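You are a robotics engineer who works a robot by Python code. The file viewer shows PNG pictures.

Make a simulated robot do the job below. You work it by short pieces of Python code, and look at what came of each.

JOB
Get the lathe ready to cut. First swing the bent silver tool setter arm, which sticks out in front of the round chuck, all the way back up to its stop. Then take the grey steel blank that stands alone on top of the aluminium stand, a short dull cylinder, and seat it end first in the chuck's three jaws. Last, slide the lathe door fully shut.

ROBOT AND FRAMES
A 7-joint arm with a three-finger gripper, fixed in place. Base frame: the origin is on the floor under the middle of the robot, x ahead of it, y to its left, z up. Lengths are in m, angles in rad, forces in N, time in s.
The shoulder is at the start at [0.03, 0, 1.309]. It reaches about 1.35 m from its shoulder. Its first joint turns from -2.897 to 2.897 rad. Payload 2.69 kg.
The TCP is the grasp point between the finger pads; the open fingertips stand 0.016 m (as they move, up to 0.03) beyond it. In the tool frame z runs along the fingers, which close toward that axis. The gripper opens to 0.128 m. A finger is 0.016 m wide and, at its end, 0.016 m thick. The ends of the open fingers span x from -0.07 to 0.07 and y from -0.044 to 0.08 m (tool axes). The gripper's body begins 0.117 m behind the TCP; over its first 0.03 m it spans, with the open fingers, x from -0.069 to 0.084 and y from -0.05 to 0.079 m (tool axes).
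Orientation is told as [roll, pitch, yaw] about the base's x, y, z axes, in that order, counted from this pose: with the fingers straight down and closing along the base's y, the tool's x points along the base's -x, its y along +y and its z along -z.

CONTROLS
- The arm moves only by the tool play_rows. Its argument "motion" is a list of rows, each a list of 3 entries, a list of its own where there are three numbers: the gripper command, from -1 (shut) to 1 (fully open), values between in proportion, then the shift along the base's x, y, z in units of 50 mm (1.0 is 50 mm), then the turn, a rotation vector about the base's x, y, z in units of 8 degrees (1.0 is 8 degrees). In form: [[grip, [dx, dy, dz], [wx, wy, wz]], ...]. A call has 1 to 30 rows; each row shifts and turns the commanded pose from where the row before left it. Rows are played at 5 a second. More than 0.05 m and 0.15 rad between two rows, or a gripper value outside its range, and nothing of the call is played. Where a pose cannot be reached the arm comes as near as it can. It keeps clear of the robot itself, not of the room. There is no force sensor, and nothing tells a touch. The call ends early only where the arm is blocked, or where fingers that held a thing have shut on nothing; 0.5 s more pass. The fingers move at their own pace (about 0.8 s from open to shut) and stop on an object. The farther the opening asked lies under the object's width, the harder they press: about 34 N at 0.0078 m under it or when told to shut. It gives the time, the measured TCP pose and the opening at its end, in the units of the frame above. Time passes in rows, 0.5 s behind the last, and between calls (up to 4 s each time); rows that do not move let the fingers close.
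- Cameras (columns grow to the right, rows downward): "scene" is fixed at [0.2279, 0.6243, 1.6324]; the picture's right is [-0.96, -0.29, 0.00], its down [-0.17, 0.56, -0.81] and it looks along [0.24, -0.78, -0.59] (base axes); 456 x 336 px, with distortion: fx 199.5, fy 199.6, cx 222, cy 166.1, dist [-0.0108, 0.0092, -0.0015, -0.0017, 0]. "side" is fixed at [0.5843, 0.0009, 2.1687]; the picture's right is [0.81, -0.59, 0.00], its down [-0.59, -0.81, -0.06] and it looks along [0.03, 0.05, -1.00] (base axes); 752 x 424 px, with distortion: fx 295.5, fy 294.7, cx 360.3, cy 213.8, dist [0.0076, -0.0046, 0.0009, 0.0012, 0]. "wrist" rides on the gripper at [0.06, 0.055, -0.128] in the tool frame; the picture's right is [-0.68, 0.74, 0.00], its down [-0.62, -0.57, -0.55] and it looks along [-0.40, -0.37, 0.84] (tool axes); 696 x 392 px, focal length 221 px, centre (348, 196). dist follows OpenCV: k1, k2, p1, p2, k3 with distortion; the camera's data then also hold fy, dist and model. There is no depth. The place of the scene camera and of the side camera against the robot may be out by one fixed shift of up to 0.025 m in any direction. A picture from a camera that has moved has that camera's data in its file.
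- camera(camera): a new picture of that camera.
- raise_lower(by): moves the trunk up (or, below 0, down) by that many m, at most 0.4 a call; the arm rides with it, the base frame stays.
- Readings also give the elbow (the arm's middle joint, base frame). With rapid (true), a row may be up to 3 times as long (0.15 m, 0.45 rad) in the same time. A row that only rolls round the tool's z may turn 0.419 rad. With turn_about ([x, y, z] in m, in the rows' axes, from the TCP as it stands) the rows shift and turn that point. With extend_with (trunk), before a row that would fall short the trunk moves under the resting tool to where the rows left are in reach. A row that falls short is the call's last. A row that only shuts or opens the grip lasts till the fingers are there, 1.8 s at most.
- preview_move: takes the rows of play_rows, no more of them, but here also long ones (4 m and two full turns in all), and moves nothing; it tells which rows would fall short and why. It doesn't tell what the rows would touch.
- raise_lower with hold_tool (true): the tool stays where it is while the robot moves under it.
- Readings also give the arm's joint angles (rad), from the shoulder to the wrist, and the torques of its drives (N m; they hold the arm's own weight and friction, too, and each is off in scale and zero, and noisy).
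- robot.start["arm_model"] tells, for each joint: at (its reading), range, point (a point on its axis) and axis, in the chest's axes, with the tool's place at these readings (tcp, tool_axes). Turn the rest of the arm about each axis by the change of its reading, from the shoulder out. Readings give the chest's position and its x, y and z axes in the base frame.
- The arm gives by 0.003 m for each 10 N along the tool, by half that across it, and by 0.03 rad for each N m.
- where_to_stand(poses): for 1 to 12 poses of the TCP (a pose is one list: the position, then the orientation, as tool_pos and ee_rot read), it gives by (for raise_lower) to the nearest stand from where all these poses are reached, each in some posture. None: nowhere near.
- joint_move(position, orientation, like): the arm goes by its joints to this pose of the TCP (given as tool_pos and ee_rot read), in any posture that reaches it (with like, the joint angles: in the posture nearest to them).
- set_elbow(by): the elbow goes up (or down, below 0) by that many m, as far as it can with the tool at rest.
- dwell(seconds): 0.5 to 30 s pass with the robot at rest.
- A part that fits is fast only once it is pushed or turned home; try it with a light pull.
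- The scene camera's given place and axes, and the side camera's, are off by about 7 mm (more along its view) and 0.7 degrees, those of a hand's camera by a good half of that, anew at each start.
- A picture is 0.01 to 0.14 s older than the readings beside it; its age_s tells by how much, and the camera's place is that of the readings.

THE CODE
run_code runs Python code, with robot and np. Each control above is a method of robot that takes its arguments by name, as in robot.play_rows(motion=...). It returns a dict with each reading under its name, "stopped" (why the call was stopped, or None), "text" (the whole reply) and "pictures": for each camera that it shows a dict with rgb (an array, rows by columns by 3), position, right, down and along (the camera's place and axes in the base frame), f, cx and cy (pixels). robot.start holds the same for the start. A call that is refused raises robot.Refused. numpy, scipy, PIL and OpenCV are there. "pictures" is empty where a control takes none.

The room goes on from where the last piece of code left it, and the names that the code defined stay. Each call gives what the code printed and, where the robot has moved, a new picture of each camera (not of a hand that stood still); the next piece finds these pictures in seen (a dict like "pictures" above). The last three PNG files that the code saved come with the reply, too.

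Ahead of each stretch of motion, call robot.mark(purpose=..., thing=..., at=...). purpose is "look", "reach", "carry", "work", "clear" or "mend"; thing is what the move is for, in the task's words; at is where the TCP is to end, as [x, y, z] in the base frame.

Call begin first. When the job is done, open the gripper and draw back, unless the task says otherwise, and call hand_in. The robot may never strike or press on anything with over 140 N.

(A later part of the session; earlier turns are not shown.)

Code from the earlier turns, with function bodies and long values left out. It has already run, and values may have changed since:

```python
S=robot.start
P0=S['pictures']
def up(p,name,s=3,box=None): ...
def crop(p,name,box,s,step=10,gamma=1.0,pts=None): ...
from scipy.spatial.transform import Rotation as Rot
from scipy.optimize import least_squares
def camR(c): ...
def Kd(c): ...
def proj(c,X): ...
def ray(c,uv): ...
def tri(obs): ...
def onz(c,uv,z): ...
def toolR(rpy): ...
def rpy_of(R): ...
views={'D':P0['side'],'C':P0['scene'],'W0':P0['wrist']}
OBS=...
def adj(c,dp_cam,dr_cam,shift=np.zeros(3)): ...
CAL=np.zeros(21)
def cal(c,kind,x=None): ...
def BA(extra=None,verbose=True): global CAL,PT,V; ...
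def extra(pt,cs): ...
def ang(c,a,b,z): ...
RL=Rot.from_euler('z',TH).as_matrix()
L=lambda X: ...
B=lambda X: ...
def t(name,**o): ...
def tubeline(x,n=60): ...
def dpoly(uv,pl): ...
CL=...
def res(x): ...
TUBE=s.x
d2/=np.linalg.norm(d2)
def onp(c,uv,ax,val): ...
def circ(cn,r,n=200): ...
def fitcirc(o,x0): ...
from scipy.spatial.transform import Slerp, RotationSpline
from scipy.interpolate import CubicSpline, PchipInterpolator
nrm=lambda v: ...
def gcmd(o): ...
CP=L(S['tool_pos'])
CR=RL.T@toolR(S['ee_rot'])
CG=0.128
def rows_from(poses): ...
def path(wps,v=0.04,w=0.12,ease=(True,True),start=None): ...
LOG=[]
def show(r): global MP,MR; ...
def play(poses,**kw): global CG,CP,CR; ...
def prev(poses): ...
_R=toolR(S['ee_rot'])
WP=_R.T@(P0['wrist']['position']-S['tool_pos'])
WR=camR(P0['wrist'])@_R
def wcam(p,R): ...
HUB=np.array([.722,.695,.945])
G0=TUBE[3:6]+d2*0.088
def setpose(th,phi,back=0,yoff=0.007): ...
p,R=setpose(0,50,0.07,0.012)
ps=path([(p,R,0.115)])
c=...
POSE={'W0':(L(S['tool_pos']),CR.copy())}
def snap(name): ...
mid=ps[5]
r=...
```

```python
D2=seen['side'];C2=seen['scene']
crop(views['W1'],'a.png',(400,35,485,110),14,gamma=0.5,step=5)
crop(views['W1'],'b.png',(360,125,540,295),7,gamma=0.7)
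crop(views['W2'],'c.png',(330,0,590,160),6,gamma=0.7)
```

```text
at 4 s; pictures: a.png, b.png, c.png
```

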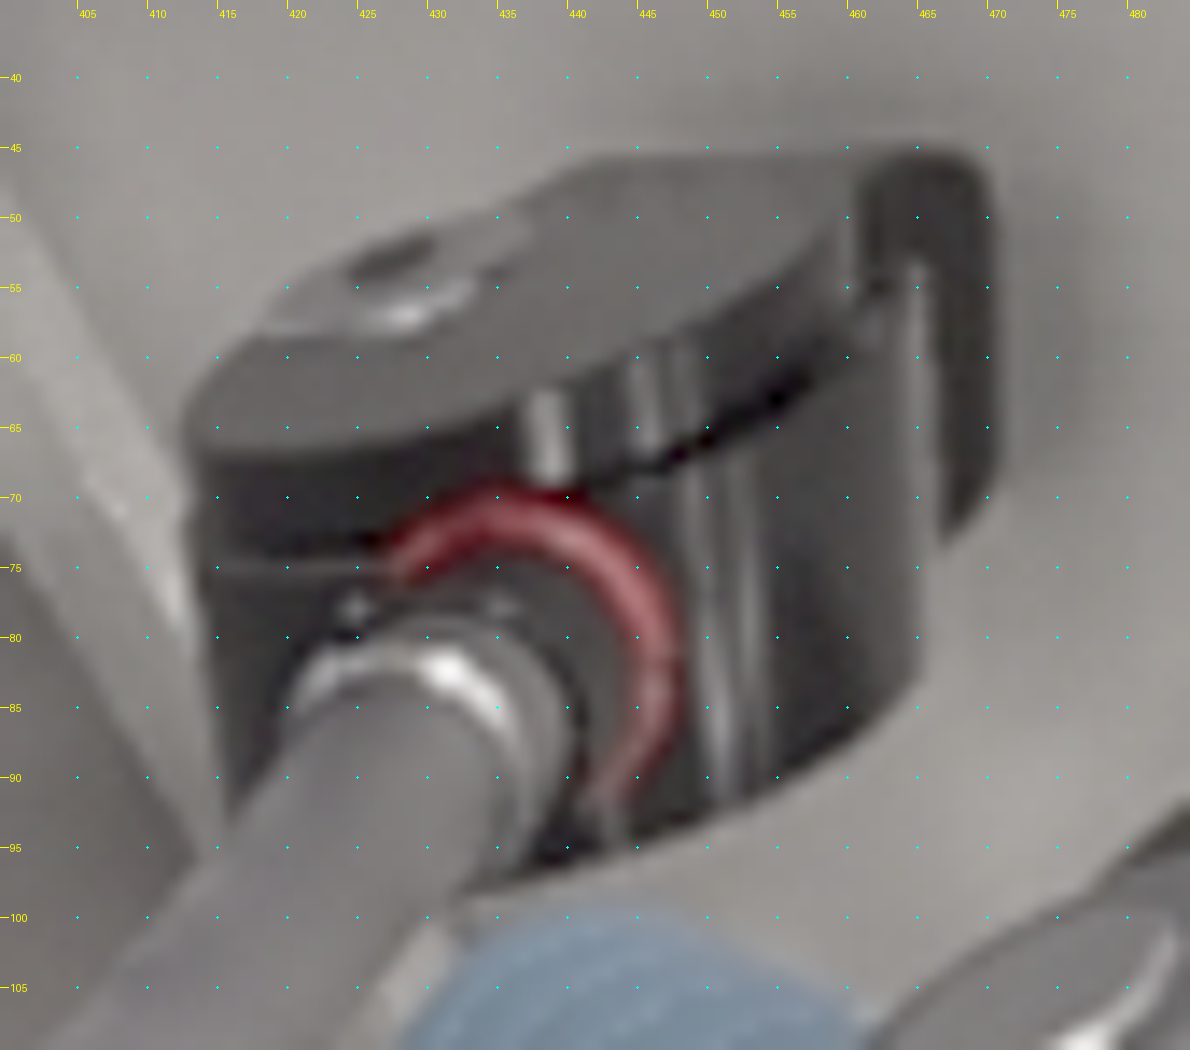

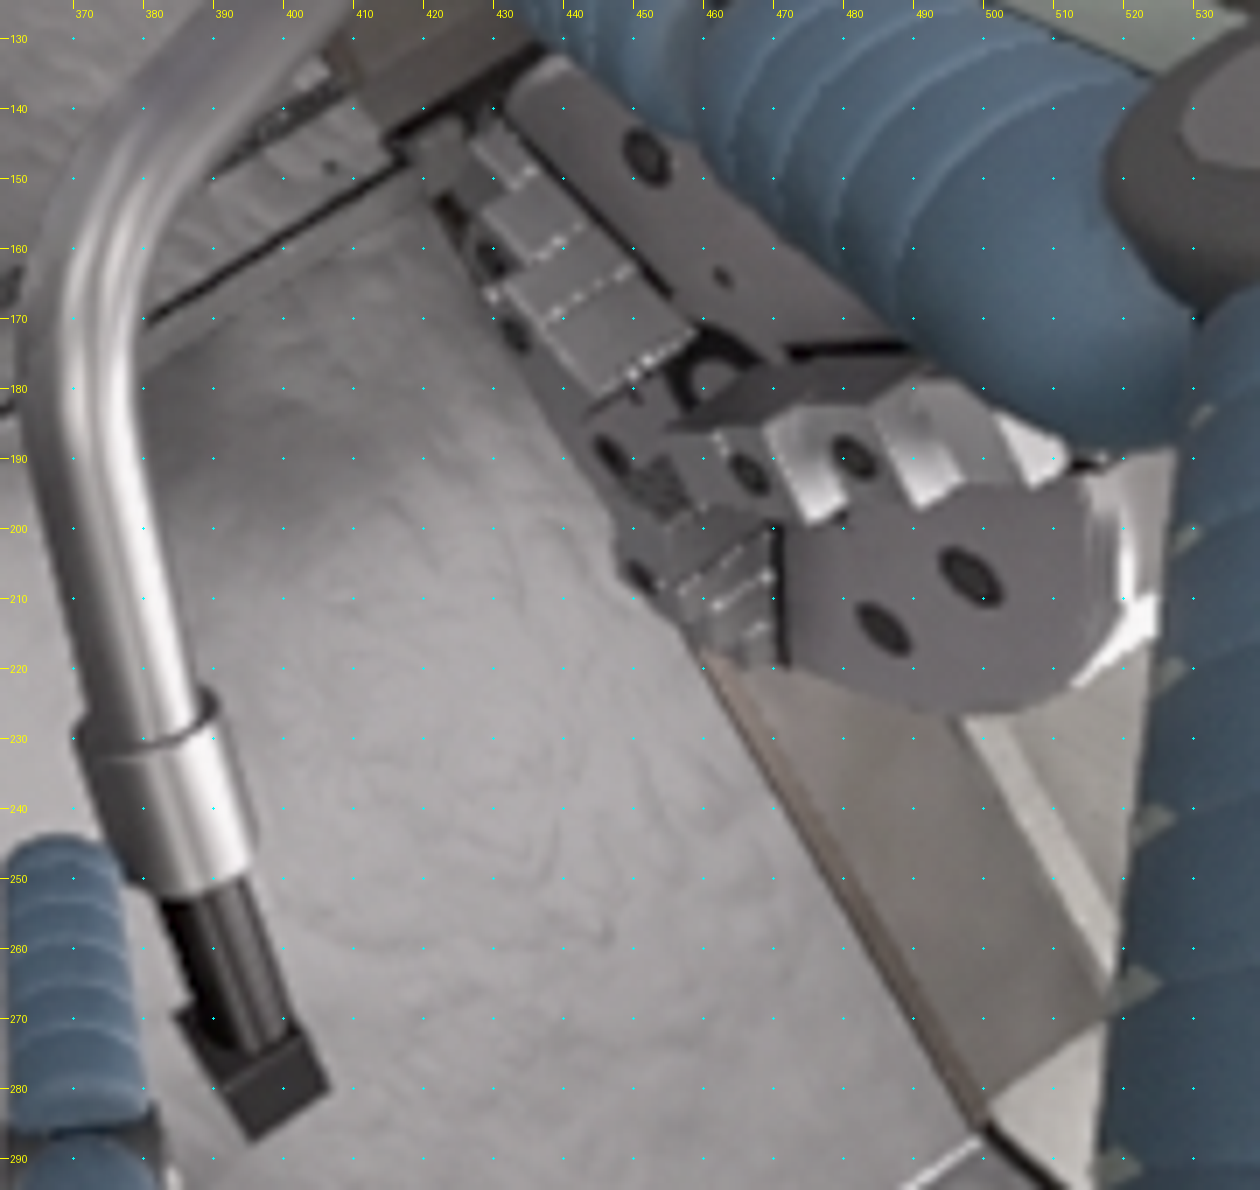

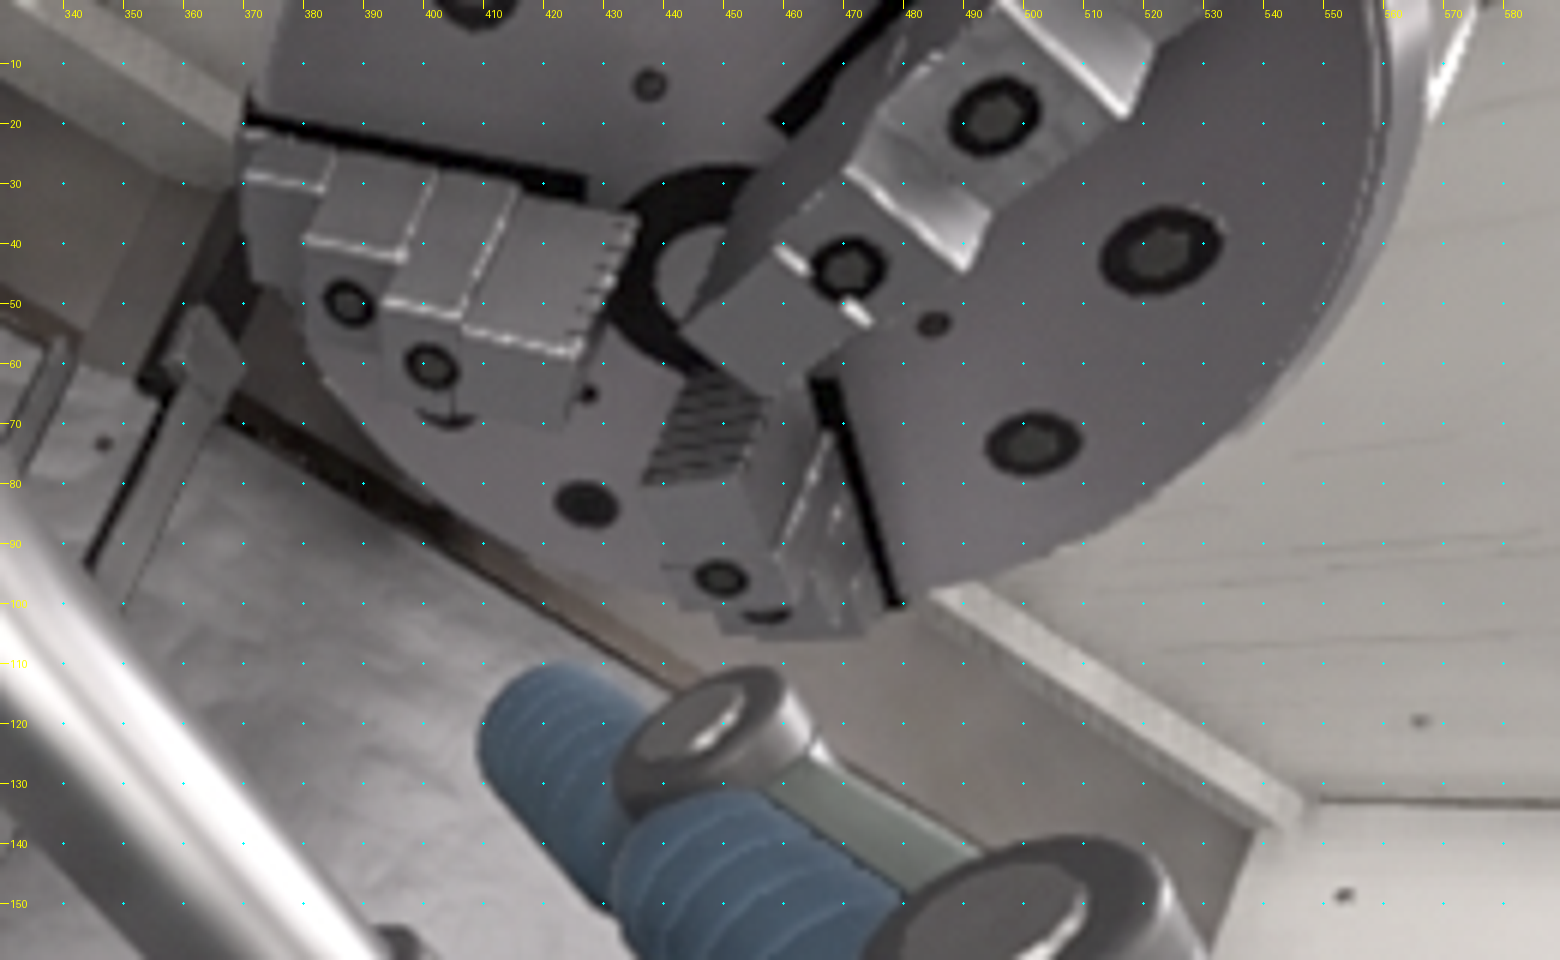

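```python
OBS.update({
'bA':dict(W2=(523,41.3),W1=(498.2,207),W0=(439.2,298.8)),
'bB':dict(W2=(501.7,73.4),W1=(485.7,214.4),W0=(431.8,298.7)),
'bC':dict(W2=(427.2,83.4),W1=(447,189.5)),
'bE':dict(W1=(451.9,147),W0=(435.8,242)),
's1':dict(W2=(437.7,13.6),W1=(462.7,164),W0=(435.8,257.3)),
'jTi':dict(W2=(471,44.3),W1=(466.5,192.2)),
'jTo':dict(W2=(495.3,18.8),W1=(481.5,189.8),W0=(433,280.7)),
'jFi':dict(W2=(401.4,60.5),W1=(433,172.3)),
'jFo':dict(W2=(387.7,50),W1=(429.5,161.3)),
'jBi':dict(W2=(449.6,95.8),W1=(451,207)),
'fd1':dict(W2=(346.7,73.4),W1=(406.7,148.5),W0=(416.5,219.8)),
'fd2':dict(W2=(293.4,182.6),W1=(331.6,194.3),W0=(345.5,217),D=(471.7,262)),
'fd3':dict(W2=(233.2,305.8),W1=(250.8,244.5),D=(463.3,326.5)),
'cap':dict(W1=(427.4,53),W0=(460.5,173.3)),
})
OBS['ins'].update(W2=(414,311),W1=(352.5,307)); OBS['scr2'].update(W1=(107.5,36)); OBS['ped3'].update(W1=(243,17)); OBS['ped4'].update(W1=(222.5,28.5))
OBS['collar'].update(W1=(383.3,237.5),W2=(397,181))
from scipy.sparse import lil_matrix
def BA(extra=None,verbose=True,only=None):
    global CAL,PT,V,DV
    names=list(OBS); wv=[v for v in views if v[0]=='W']; n0=21+6*len(wv)
    X0=[tri([(cal(views[v],v),uv) for v,uv in OBS[k].items()])[0] for k in names]
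    sig=np.r_[[.013]*3,.004,.004,.007,[.008]*3,.004,.004,.007,[.008]*3,.0025,.0025,.004,[.005]*3,([.0006]*3+[.0015]*3)*len(wv)]
    byv={v:([i for i,k in enumerate(names) if v in OBS[k]],np.array([OBS[k][v] for k in names if v in OBS[k]])) for v in views}
    def cams(x):
        cs={v:cal(views[v],v,x) for v in views}
        for i,v in enumerate(wv): cs[v]=adj(cs[v],x[21+6*i:24+6*i],x[24+6*i:27+6*i])
        return cs
    def res(x):
        cs=cams(x); r=[x[:n0]/sig]; X=x[n0:].reshape(-1,3)
        for v,(ix,uv) in byv.items():
            if ix: r.append(((proj(cs[v],X[ix])-uv)/0.4).ravel())
        if extra: r.append(extra(dict(zip(names,X)),cs))
        return np.concatenate(r)
    s=least_squares(res,np.r_[CAL,np.zeros(n0-21),np.ravel(X0)],loss='soft_l1',f_scale=1.5,x_scale=0.01)
    CAL=s.x[:21]; PT=dict(zip(names,s.x[n0:].reshape(-1,3))); V=cams(s.x); DV=s.x[21:n0].reshape(-1,6)
    sd=np.sqrt(np.diag(np.linalg.inv(s.jac.T@s.jac)))
    if verbose:
        print('cost',s.cost); print(np.c_[CAL.reshape(-1,3),sd[:21].reshape(-1,3)]); print(DV)
        for i,k in enumerate(names):
            if only is None or k in only: print(k,L(PT[k]),sd[n0+3*i:n0+3+3*i],{v:tuple(np.round(proj(V[v],PT[k])[0]-uv,1).tolist()) for v,uv in OBS[k].items()})
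BA(extra)
crop(views['W2'],'a.png',(260,0,480,250),5,gamma=0.7,pts=proj(V['W2'],B(tubeline(TUBE,20))))
crop(views['W1'],'b.png',(340,60,480,290),5.5,gamma=0.7,pts=proj(V['W1'],B(tubeline(TUBE,20))))
```

```text
cost 24.773757723476354
[[-0.0016 -0.0014  0.007   0.0048  0.0055  0.0058]
 [-0.0009 -0.0003 -0.0007  0.0037  0.0035  0.0053]
 [ 0.0019 -0.0029 -0.005   0.003   0.0033  0.0034]
 [-0.0001 -0.0009  0.0018  0.0035  0.0038  0.0052]
 [ 0.001  -0.0019 -0.0091  0.0044  0.0037  0.0035]
 [-0.0007  0.0006 -0.0008  0.0015  0.0017  0.0033]
 [ 0.0064  0.009   0.0045  0.0029  0.0029  0.0031]]
[[ 0.0002 -0.0001 -0.0001  0.0004 -0.0014  0.    ]
 [-0.0003  0.0004  0.0002  0.0011  0.0014 -0.0003]
 [ 0.     -0.0002 -0.0001 -0.0011  0.0005  0.0007]]
ped1 [0.2662 0.4368 0.0503] [0.0053 0.0027 0.015 ] {'D': (0.3, 0.1), 'W0': (-0.1, -0.2), 'C': (-0.2, 0.0)}
ped2 [0.2668 0.3313 0.0466] [0.0052 0.0024 0.0152] {'D': (0.1, 0.0), 'W0': (0.0, -0.1), 'C': (-0.0, 0.0)}
ped3 [0.4146 0.4359 0.0629] [0.0053 0.0022 0.0141] {'D': (-0.4, 0.3), 'W0': (-0.1, 0.0), 'C': (-0.1, 0.0), 'W1': (0.3, -0.0)}
ped4 [0.4155 0.3305 0.056 ] [0.0051 0.0022 0.0144] {'W0': (0.3, 0.1), 'C': (0.2, 0.0), 'W1': (-0.2, 0.0)}
scr1 [0.0194 0.3293 0.316 ] [0.0049 0.0023 0.0109] {'D': (-0.0, 0.3), 'C': (-0.1, 0.2)}
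scr2 [0.3293 0.0131 0.3159] [0.0047 0.0022 0.0109] {'W0': (0.0, 0.0), 'C': (-0.2, -0.1), 'W1': (-0.0, -0.0)}
st0 [0.3055 0.688  0.8004] [0.0037 0.0027 0.0061] {'D': (-0.2, 0.1), 'W0': (-0.0, -0.0), 'C': (-0.3, -0.2)}
st1 [0.3047 0.7314 0.8006] [0.0039 0.003  0.006 ] {'D': (-0.0, -0.2), 'W0': (-0.2, -0.0), 'C': (-0.2, 0.1)}
blank [0.1944 0.7548 0.8564] [0.0042 0.0036 0.0069] {'D': (0.1, -0.4), 'C': (0.3, -0.0)}
seam [0.4898 0.0228 0.7361] [0.0032 0.0042 0.009 ] {'W0': (0.1, 0.0), 'C': (0.2, -0.1)}
nip [0.8499 0.6151 1.1978] [0.0039 0.0028 0.0036] {'D': (0.1, 0.4), 'W0': (0.2, -0.1)}
tip [0.9495 0.3538 1.1682] [0.0031 0.0033 0.0038] {'D': (0.1, -0.5), 'W0': (-0.3, 0.0), 'C': (0.1, -0.1)}
collar [0.8616 0.3703 1.1343] [0.0029 0.0027 0.0033] {'D': (-0.2, -0.0), 'W0': (1.1, -1.4), 'C': (0.2, 0.8), 'W1': (-0.1, -0.1), 'W2': (0.4, 0.4)}
ins [0.9482 0.2492 1.1663] [0.0022 0.0031 0.0031] {'D': (-0.2, 0.2), 'W0': (-0.3, -0.0), 'C': (-0.2, -0.3), 'W2': (0.0, -0.2), 'W1': (0.0, 0.1)}
red1 [0.0538 0.3483 0.0384] [0.0058 0.0035 0.0176] {'D': (0.1, -0.3), 'C': (0.3, -0.0)}
bA [0.933  0.6026 1.1739] [0.0035 0.0026 0.0027] {'W2': (-0.0, -0.1), 'W1': (-0.1, -0.0), 'W0': (0.0, 0.3)}
bB [0.9792 0.6016 1.1466] [0.0041 0.0027 0.0028] {'W2': (-0.1, -0.1), 'W1': (-0.1, -0.1), 'W0': (-0.1, 0.6)}
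bC [0.9805 0.6032 1.0273] [0.0067 0.0027 0.0045] {'W2': (0.0, 0.0), 'W1': (-0.0, -0.0)}
bE [0.8309 0.6041 1.0597] [0.0069 0.0025 0.0059] {'W1': (-0.0, -0.0), 'W0': (0.0, 0.1)}
s1 [0.8652 0.6044 1.0864] [0.0035 0.0024 0.0029] {'W2': (0.0, -0.0), 'W1': (-0.0, 0.1), 'W0': (0.1, -0.1)}
jTi [0.8865 0.5633 1.1361] [0.0039 0.0025 0.0029] {'W2': (-0.1, -0.1), 'W1': (0.1, 0.2)}
jTo [0.8731 0.5755 1.1596] [0.0031 0.0025 0.0027] {'W2': (0.0, -0.0), 'W1': (-0.1, 0.1), 'W0': (0.1, -0.1)}
jFi [0.8864 0.5635 1.038 ] [0.0048 0.0024 0.004 ] {'W2': (-0.0, -0.0), 'W1': (0.0, 0.0)}
jFo [0.8729 0.5758 1.0143] [0.0049 0.0024 0.0042] {'W2': (-0.1, -0.0), 'W1': (0.1, 0.1)}
jBi [0.9687 0.5611 1.0877] [0.0056 0.0027 0.0036] {'W2': (-0.0, -0.0), 'W1': (0.0, 0.0)}
fd1 [0.9411 0.6282 0.8258] [0.0065 0.0026 0.0065] {'W2': (0.1, 0.1), 'W1': (-0.0, -0.3), 'W0': (-0.1, 0.1)}
fd2 [0.9396 0.3391 0.8237] [0.0041 0.0035 0.0072] {'W2': (-0.1, -0.1), 'W1': (0.0, 0.2), 'W0': (-0.0, -0.0), 'D': (0.1, -0.0)}
fd3 [0.9366 0.0489 0.8251] [0.0024 0.0049 0.0066] {'W2': (-0.1, -0.1), 'W1': (0.0, 0.1), 'D': (0.1, -0.0)}
cap [0.6849 0.6958 0.9029] [0.0057 0.0027 0.0067] {'W1': (-0.1, -0.0), 'W0': (0.1, 0.1)}
at 4 s; pictures: a.png, b.png
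```

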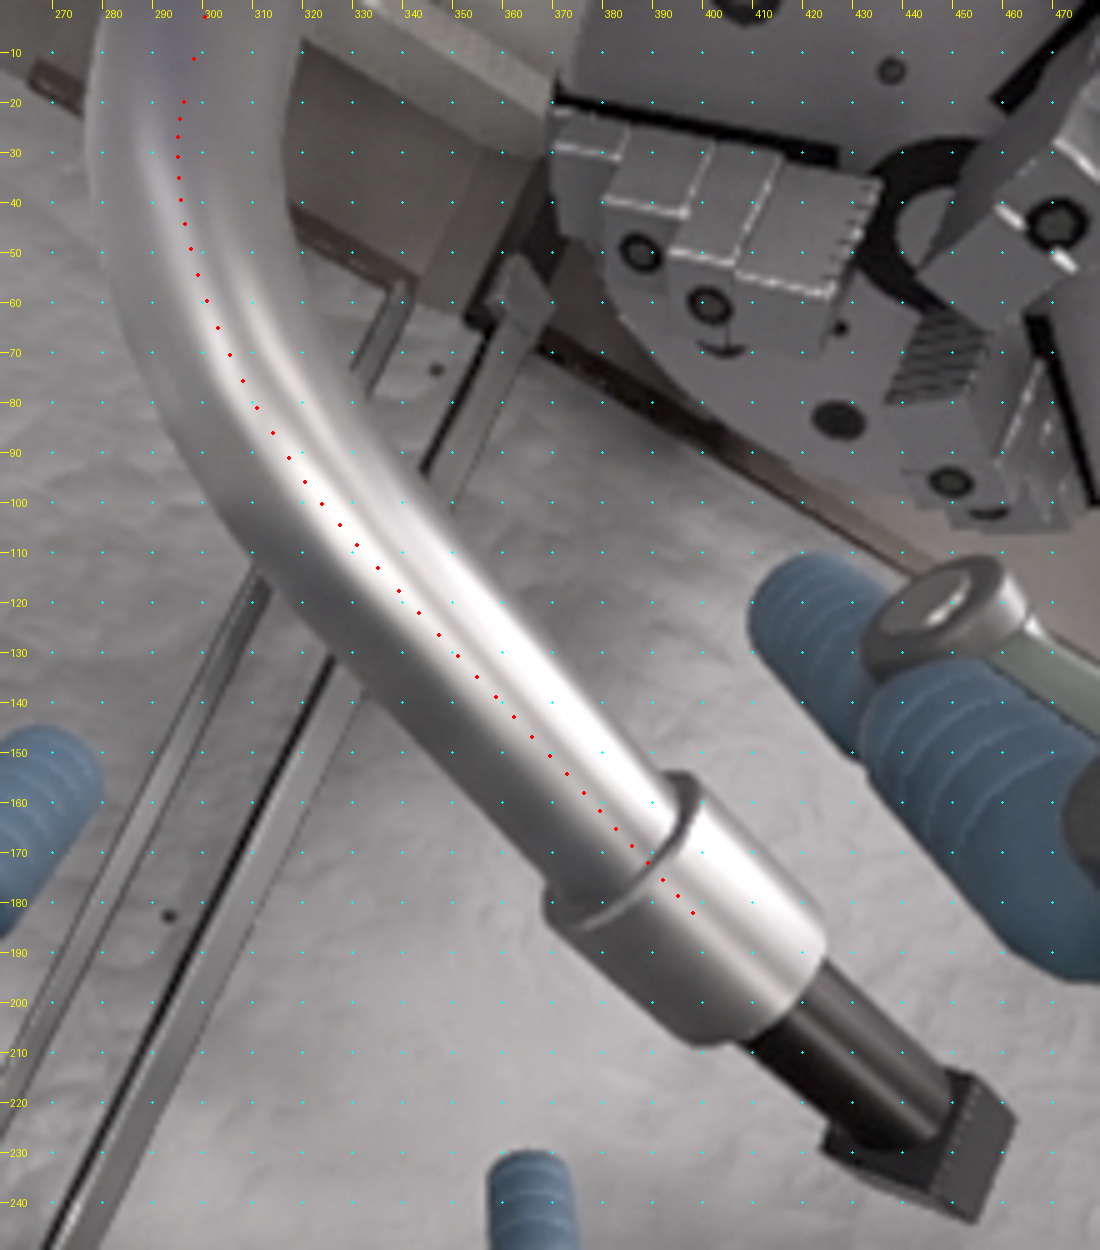

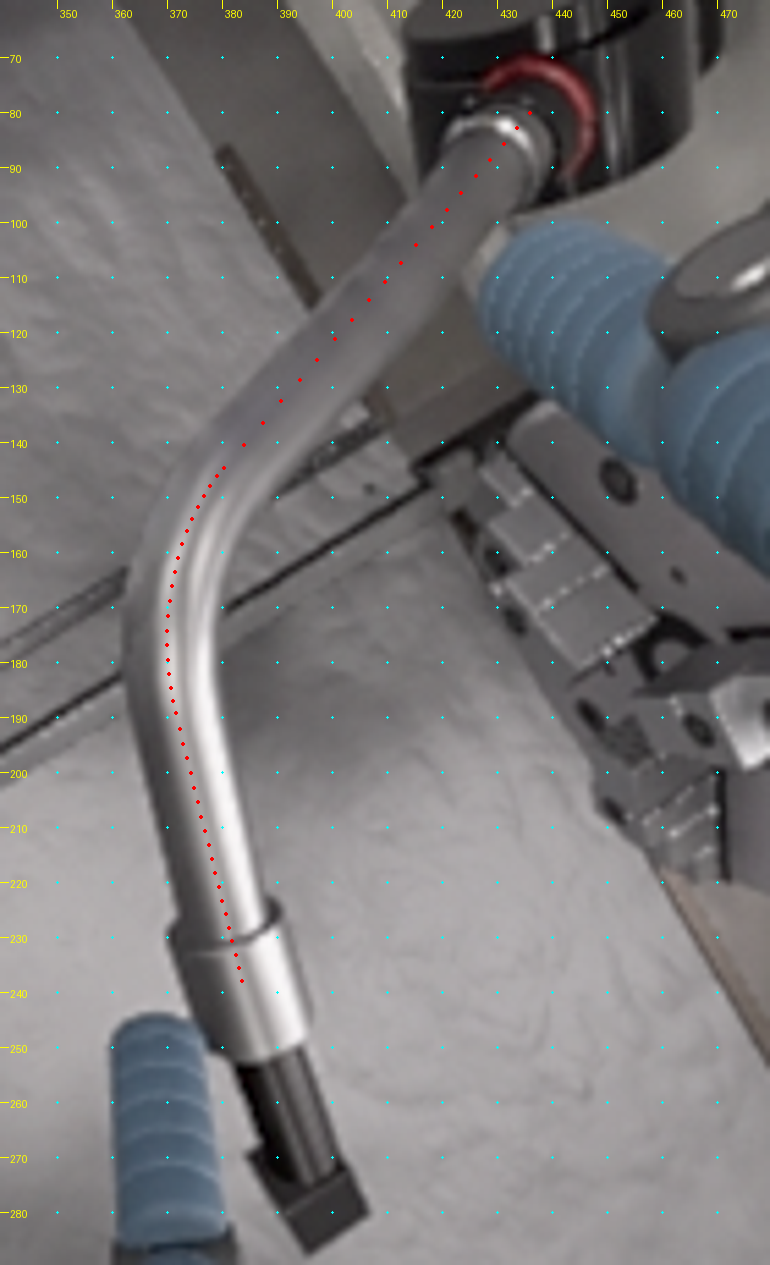

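```python
def dirin(c,p,q):
    n=np.cross(L(ray(c,p)),L(ray(c,q))); d=nrm(np.cross(n,[0,1,0])); return d*np.sign(d[0])
print(dirin(V['W1'],(448.7,68),(451,92)),dirin(V['W1'],(412.5,66),(416,94)),dirin(V['W1'],(470,48),(471.3,69)),dirin(V['W0'],(465.7,194),(461.5,205)),dirin(V['W0'],(489,187),(483.5,200)),dirin(V['D'],(438.5,155.7),(451.5,157.3)))
# ring fit + tube edges
ring={'W1':[(428,75),(431.5,72.2),(435,71),(440,72.8),(444.5,76.5),(446.3,81),(446,85),(443.3,90.5)],'W0':[(450.3,188.7),(453,189),(456,192),(457.3,196),(457.3,200),(455.5,203.3)],'D':[(437.5,182),(439.5,179.8),(443,179),(446.5,180),(448.5,182)]}
edges={'W2':[(279,0),(276.7,25),(278.5,48),(288,78),(302,102),(320,124),(340,146),(368,174),(320.5,5),(316.3,30),(318,45),(327,70),(345,96),(370,129),(390,154)],
'W1':[(419,89),(400,111),(380,132),(368,149),(362,172),(365,195),(372,223),(432,99),(420,113),(405,129.5),(390,149),(380.5,168),(379,185),(383,204),(387.5,223)]}
def circ3(c,n,r,k=100):
    n=nrm(n);u=nrm(np.cross(n,[.3,.5,.8]));w=np.cross(n,u);a=np.linspace(0,2*np.pi,k)[:,None];return c+r*(np.cos(a)*u+np.sin(a)*w)
RAYS={v:[L(ray(V[v],p)) for p in ps] for v,ps in edges.items()}
def res(x):
    pl=tubeline(x,150); r=[]
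    for v in ('D','C','W0'):
        q=proj(V[v],B(pl)); r+=[dpoly(np.array(p),q) for p in CL[v]]
    for v,rs in RAYS.items():
        e=pl-L(V[v]['position'])
        for d in rs:
            al=e@d; dist=np.linalg.norm(e-al[:,None]*d,axis=1); i=dist.argmin(); r.append((dist[i]-x[10])/al[i]*250)
    cc=B(circ3(x[:3],x[3:6]-x[:3],x[11]))
    for v,ps in ring.items():
        q=proj(V[v],cc); r+=[dpoly(np.array(p),q) for p in ps]
    r+=list((x[6:9]-L(PT['collar']))/.002)
    return np.array(r)
s=least_squares(res,np.r_[TUBE[:10],.014,.022],x_scale=.01); TUBE=s.x; print(TUBE,np.round(s.fun,1))
d1=nrm(TUBE[3:6]-TUBE[:3]);d2=nrm(TUBE[6:9]-TUBE[3:6]);print(d1,d2)
front={'W1':[(412.7,64.5),(415,66.5),(422,67),(430,65.5),(437,63),(445,60),(452,56.3),(458,51.5),(415,60.5)],'W0':[(447,177),(447.3,180),(452,183.5),(458,185.8),(466,186)]}
seamc={'W1':[(416,74.3),(425,74),(442,69),(447,67.3),(452,64.8),(457,61.5)],'W0':[(444,181.5),(447.5,186),(461,192.3),(467,192.8),(473,192.5),(478,191.5)]}
rear={'W1':[(435,98),(444,95.8),(452,92.3),(460,87.3),(465,83)],'W0':[(448,204.7),(455,207.3),(463,208.8),(470,208),(474,206.5)],'D':[(453.3,166),(453.3,175),(451,183),(448,188)]}
def resh(x,tilt=None):
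    tl=x[7] if tilt is None else tilt
    n=np.array([np.cos(tl),0,np.sin(tl)]); r=[]
    for o,off in ((front,0),(seamc,x[4]),(rear,x[5])):
        cc=B(circ3(x[:3]+n*off,n,x[3]))
        for v,ps in o.items():
            q=proj(V[v],cc); r+=[dpoly(np.array(p),q) for p in ps]
    for v,uv in OBS['cap'].items(): r+=list(proj(V[v],B(x[:3]-n*x[6]))[0]-uv)
    return np.array(r)
for tilt in (None,0):
    s=least_squares(resh,[.69,.696,.905,.055,.02,.07,.006,0],x_scale=.01,args=(tilt,)); print(s.x,s.cost,np.round(s.fun,1))
```

```text
[ 0.9999 -0.      0.0134] [ 0.9951  0.     -0.0986] [ 0.9989 -0.      0.046 ] [ 0.9999 -0.      0.0134] [ 0.9994 -0.      0.0337] [ 0.9977 -0.      0.0681]
[0.7235 0.6489 0.9773 0.727  0.4049 1.0918 0.8621 0.3692 1.1316 0.0498
 0.0154 0.0231] [ 0.3  0.1 -0.  -0.  -0.3 -0.4 -0.2 -0.1  0.2 -1.5 -1.  -0.2 -0.3 -0.
  1.   0.9  0.5  0.2  0.3  0.2  0.1  1.4 -0.3  0.3  0.9  0.4  0.   0.5
 -0.8  0.8  1.1  0.3 -0.6  0.4 -1.1 -1.5  0.7 -0.1  0.6 -0.4 -0.9 -1.9
 -2.   0.7  0.6 -0.3  0.8  0.5 -0.5 -0.4  0.  -0.2  0.   0.3 -0.5 -0.3
 -0.1 -0.1  0.4 -0.1  0.3  0.1 -0.3 -0.1  0.3 -0.2  0.4  0.6  0.1 -0.1
  0.3 -0.6 -1.3]
[ 0.0132 -0.9053  0.4245] [ 0.9298 -0.2456  0.2741]
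[0.6909 0.695  0.9232 0.0557 0.0168 0.0738 0.0091 0.0229] 42.70791789114598 [ 3.3  1.3 -0.2 -0.7 -0.7 -1.  -1.  -0.4  1.8  2.3  0.2 -0.6 -0.7  0.8
  1.3  0.5  0.2 -0.3 -0.5 -0.4  1.3  0.2 -1.  -0.7 -0.4 -0.6  0.5  0.
  0.  -0.2 -1.9  0.1 -0.2 -0.6 -0.6 -1.3  1.1  0.6  0.8  0.6  5.4 -1.5
  2.8  2.3]
[0.6901 0.695  0.9232 0.0562 0.0166 0.074  0.0082 0.    ] 43.50446596424934 [ 3.   1.1 -0.2 -0.6 -0.5 -0.7 -0.7 -0.2  2.7  2.2  0.1 -0.6 -0.6  1.
  1.   0.4  0.2 -0.2 -0.3 -0.3  1.2  0.1 -1.  -0.6 -0.3 -0.5  0.5  0.1
  0.  -0.3 -2.2  0.  -0.2 -0.6 -0.8 -1.5  1.1  0.6  0.8  0.7  5.5 -1.4
  2.9  2.3]
at 4 s; pictures: none, as the robot has not moved
```

```python
HUB=np.array([.722,.695,.912]); G0=TUBE[3:6]+d2*0.079; print(G0)
pa,Ra=setpose(0,50,0.035,0.011); pb,Rb=setpose(0,50,0.0,0.010); pc,Rc=setpose(0,50,0.0,0.0075)
ps=path([(pa,Ra,0.09),(pb,Rb,0.075)],v=0.025)+[(pc,Rc,0.045),(pc,Rc,0.045)]
r=play(ps); snap('W3'); up(views['W3'],'a.png',2.4)
```

```text
[0.8005 0.3855 1.1134]
t 5.4 stopped None tcp [0.8007 0.3812 1.1092] err mm [0.3 1.5 0.6] rot err [ 0.0055  0.0044 -0.0029] gap 0.0455
 q [0.501, 0.239, 0.873, 1.307, 1.401, 0.506, -0.782] tau [1.0, -39.37, -28.0, -13.81, 0.05, 0.18, -0.46] elbow [0.3406 0.1117 1.6582] chest z 1.3091
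at 5 s; pictures: scene, wrist, side, a.png
```

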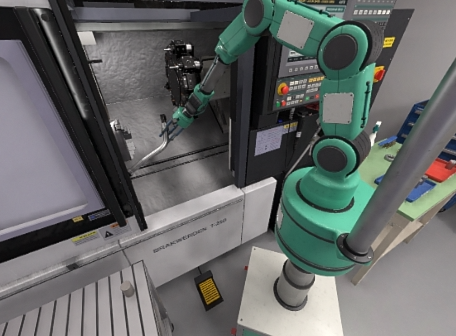

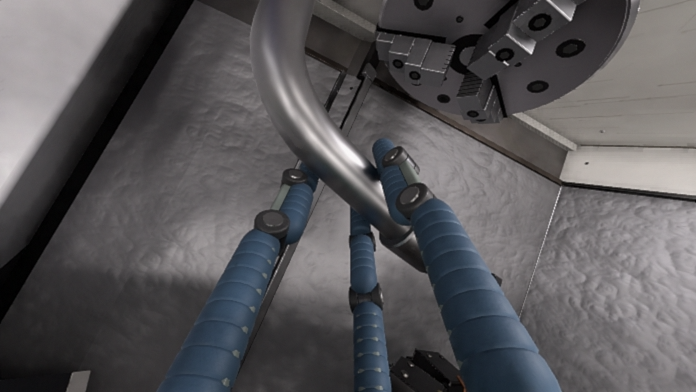

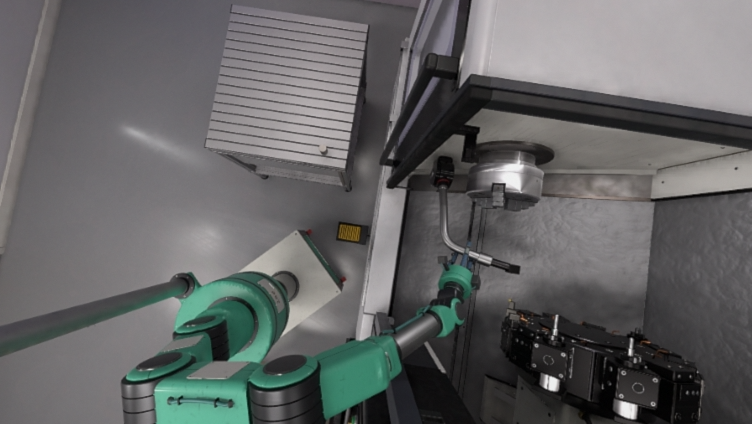

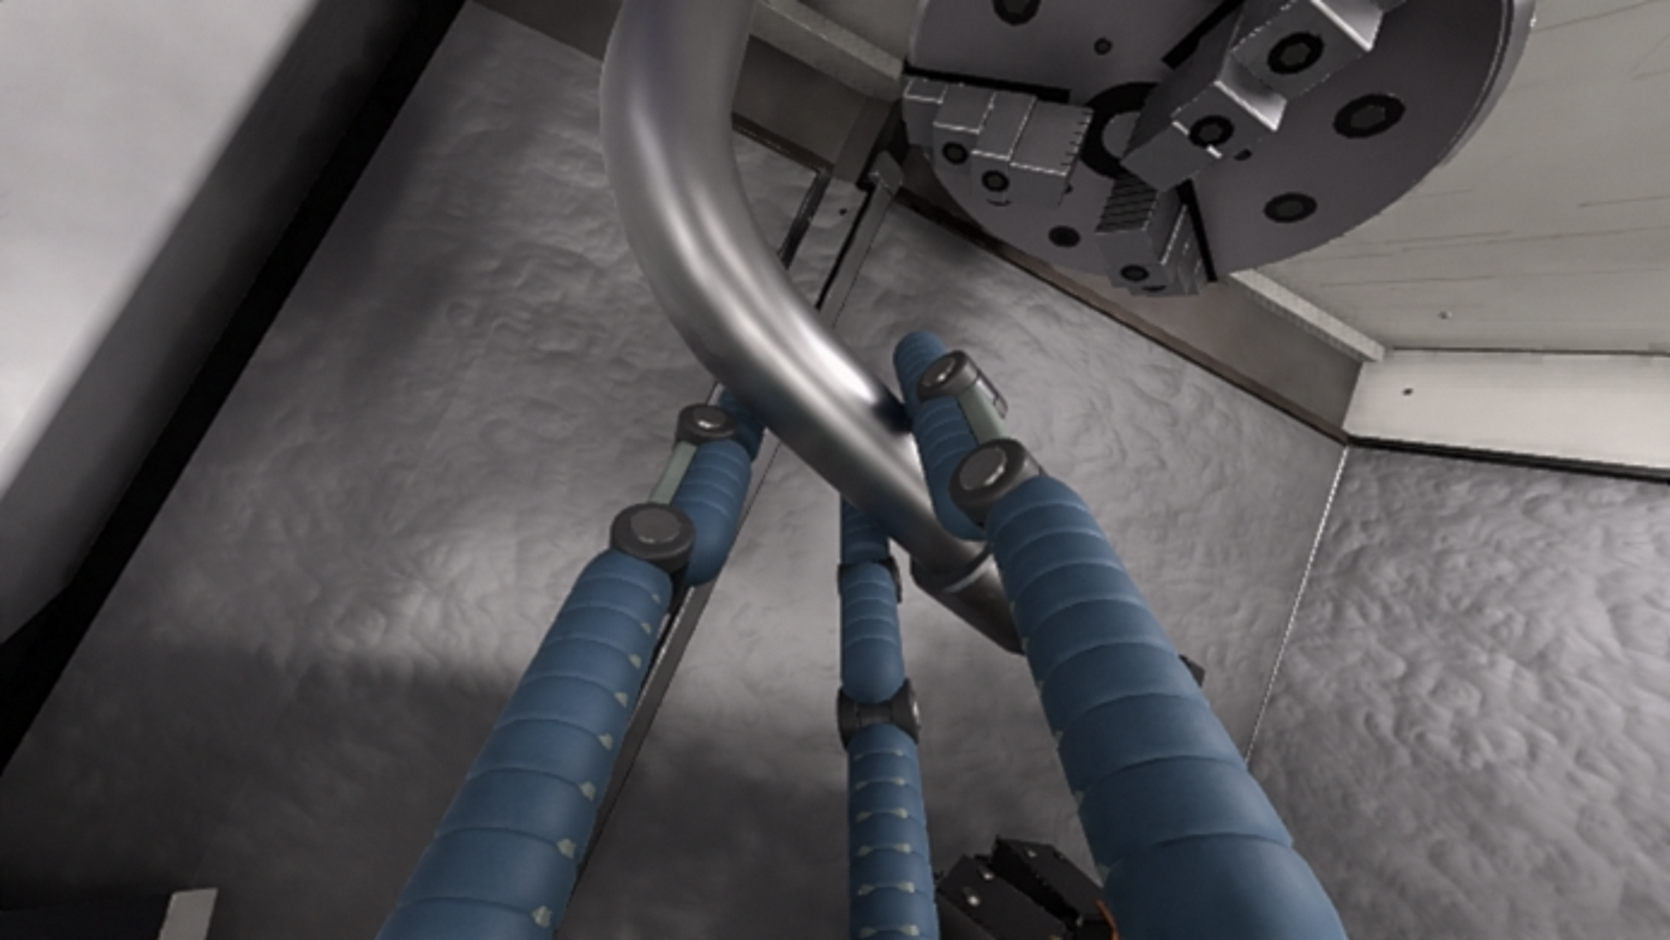

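```python
for th in (20,42,60,65):
    q,Q=setpose(th,52,0,.0075); print(th,q,'wrist',q-.28*Q[:,2],'cam',q+Q@WP)
robot.mark(purpose='work',thing='tool setter arm',at=B(setpose(60,52,0,.0075)[0]).tolist())
ths=[0.8,2.4,4.8,8,11.7,15.5,19.3,23.1,26.9,30.7,34.5,37.8,40.4,42]
ps=[(*setpose(th,50+th/60*4,0,.0075),0.045) for th in ths]
r=play(ps); snap('W4'); up(views['W4'],'a.png',2.4)
```

```text
20 [0.8012 0.467  1.2028] wrist [0.7017 0.3058 1.409 ] cam [0.6947 0.4456 1.3075]
42 [0.8021 0.5937 1.2647] wrist [0.7189 0.4291 1.4754] cam [0.6965 0.5625 1.3679]
60 [0.8027 0.7087 1.2768] wrist [0.7424 0.5404 1.4922] cam [0.7031 0.6681 1.3826]
65 [0.8029 0.7408 1.2737] wrist [0.7503 0.5715 1.4904] cam [0.7058 0.6975 1.3807]
t 8.7 stopped None tcp [0.8026 0.591  1.2625] err mm [ 0.5 -2.6 -2.3] rot err [-0.0068 -0.0002  0.006 ] gap 0.0459
 q [0.246, 0.419, 0.447, 1.255, 0.752, 0.525, -0.168] tau [-10.17, -49.76, -35.15, -22.16, 2.24, 0.33, -0.06] elbow [0.3252 0.1994 1.7056] chest z 1.31
at 9 s; pictures: scene, wrist, side, a.png
```

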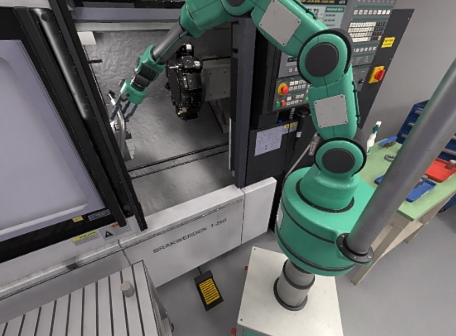

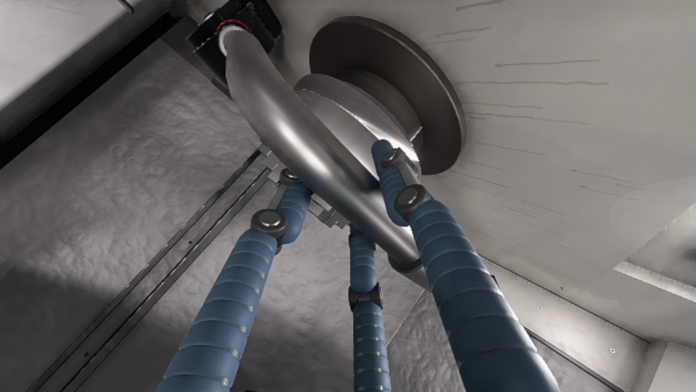

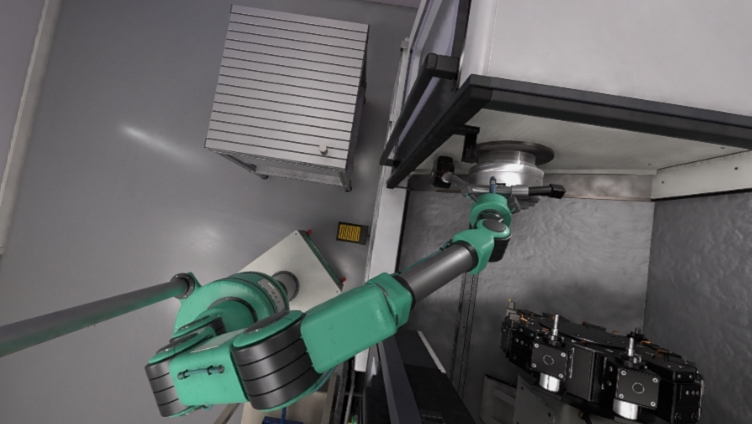

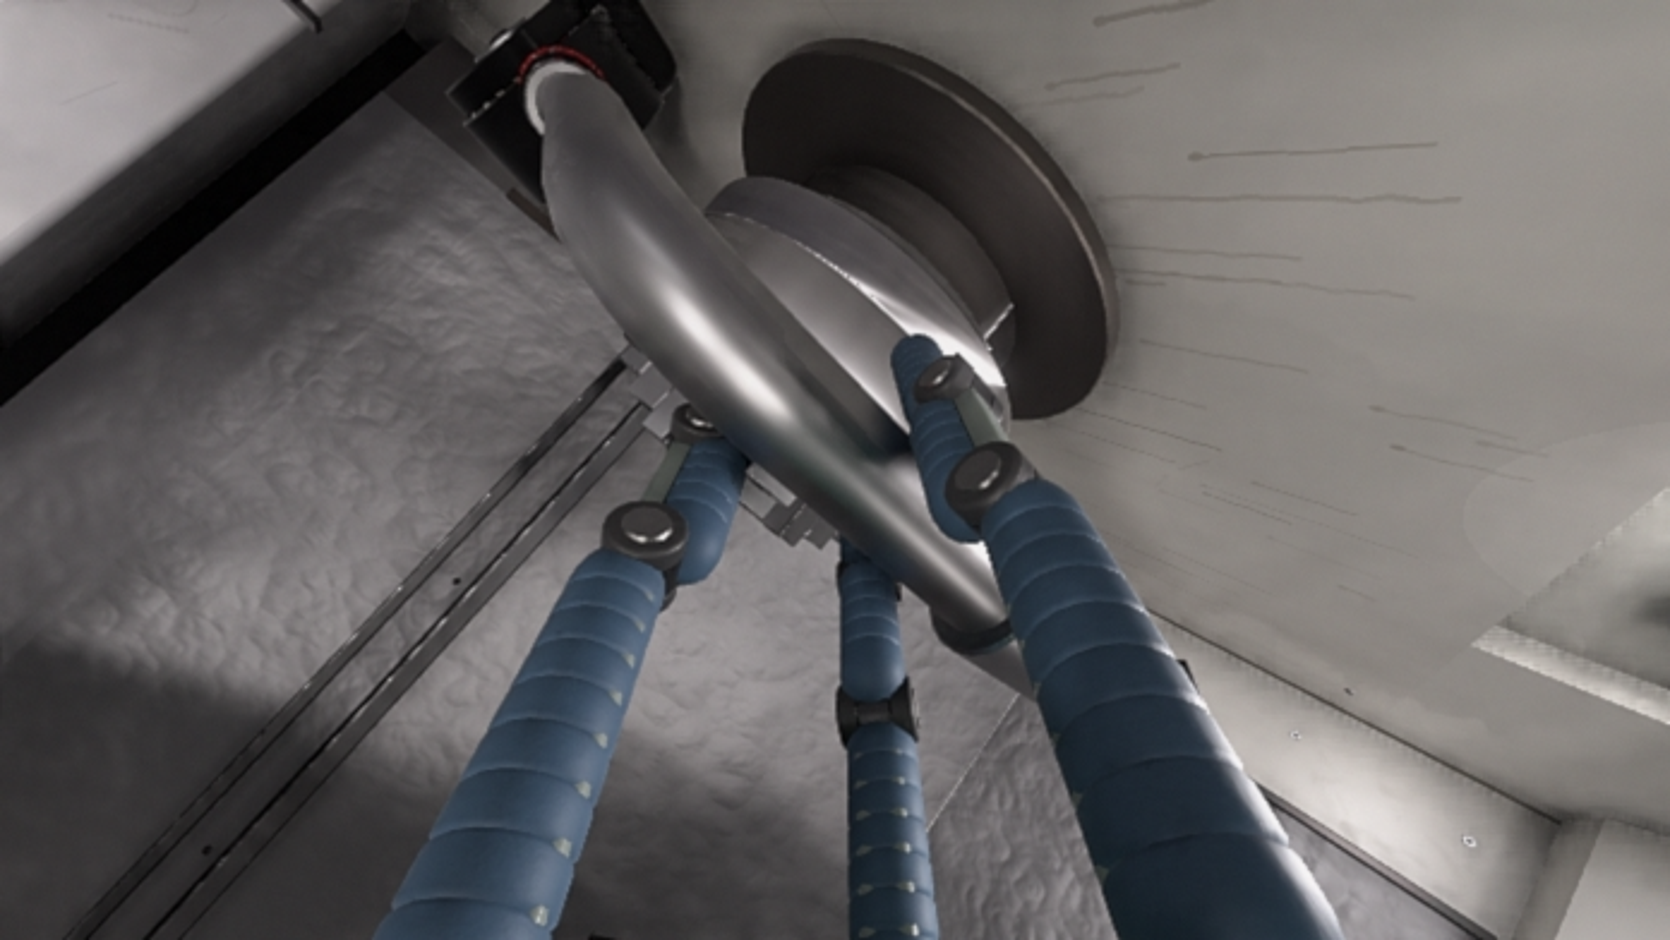

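```python
D4=seen['side'];C4=seen['scene']
AM=S['arm_model']
def fk(q,chest=(0,0,1.3091)):
    T=np.eye(4);pts=[];axs=[]
    for i in range(7):
        p=np.array(AM['point'][i]);a=nrm(AM['axis'][i])
        pts.append(T[:3,:3]@p+T[:3,3]);axs.append(T[:3,:3]@a)
        M=np.eye(4);M[:3,:3]=Rot.from_rotvec(a*(q[i]-AM['at'][i])).as_matrix();M[:3,3]=p-M[:3,:3]@p;T=T@M
    tcp=T[:3,:3]@AM['tcp']+T[:3,3];R=T[:3,:3]@np.array(AM['tool_axes']).T
    return L(np.array(pts)+chest),L(np.array(axs)),L(tcp+chest),RL.T@R
def greg(q):
    P,A,tcp,R=fk(q); g=np.array([0,0,1.])
    segs=[(1,nrm(P[2]-P[1])),(2,nrm(P[3]-P[2])),(3,nrm(P[5]-P[3])),(5,R[:,2])]
    Y=np.zeros((7,4))
    for k,(j,d) in enumerate(segs):
        for i in range(j+1): Y[i,k]=A[i]@np.cross(d,g)
    return Y
FREE=[S]+LOG[:3]
def gfit():
    global GP
    Y=np.vstack([greg(r['joint angles']) for r in FREE]);tt=np.concatenate([r['joint torques'] for r in FREE])
    GP=np.linalg.lstsq(Y,tt,rcond=None)[0]; return (tt-Y@GP).reshape(-1,7)
def force(r):
    q=r['joint angles'];P,A,tcp,R=fk(q);e=np.array(r['joint torques'])-greg(q)@GP
    J=np.c_[np.cross(A,tcp-P),A]; w=1/np.array([1,1.2,1,1,.4,.4,.4])
    x=np.linalg.lstsq(np.vstack([J*w[:,None],np.c_[np.zeros((3,3)),np.eye(3)/.5]]),np.r_[e*w,0,0,0],rcond=None)[0]; return np.round(x,1)
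print(gfit(),GP); print('force by hand',force(LOG[-1]))
for r in LOG: print(fk(r['joint angles'],r['chest position'])[2]-L(r['tool_pos']))
Q=Rot.from_rotvec([-np.radians(41),0,0]).as_matrix()
pl=np.vstack([tubeline(TUBE,20),L(PT['tip'])]); pl=(pl-HUB)@Q.T+HUB
crop(views['W4'],'a.png',(170,0,520,320),4,gamma=0.6,pts=proj(V['W4'],B(pl)))
crop(D4,'b.png',(420,130,580,230),9,gamma=0.6,pts=proj(V['D'],B(pl)))
crop(C4,'c.png',(90,70,170,180),9,gamma=0.6,pts=proj(V['C'],B(pl)))
```

```text
[[-0.1397 -2.5821  2.7582  0.2079 -0.28    0.0787 -0.46  ]
 [ 0.211  -2.8686  2.1438 -0.0803 -0.061  -0.0798 -0.36  ]
 [-0.4883 -2.5681  1.2115 -0.7318  0.1831  0.3027 -0.41  ]
 [ 1.0018 -1.0991  2.8018  0.8714 -0.2548 -0.0764 -0.46  ]] [31.5301 16.8589 19.5686  0.9646]
force by hand [-2.4 11.5  3.2  0.2 -0.1 -0.1]
[ 0.0002  0.     -0.0007]
[ 0.0003 -0.0003 -0.    ]
[ 0.0003 -0.0014 -0.0011]
[ 0.001  -0.0026  0.0021]
at 9 s; pictures: a.png, b.png, c.png
```

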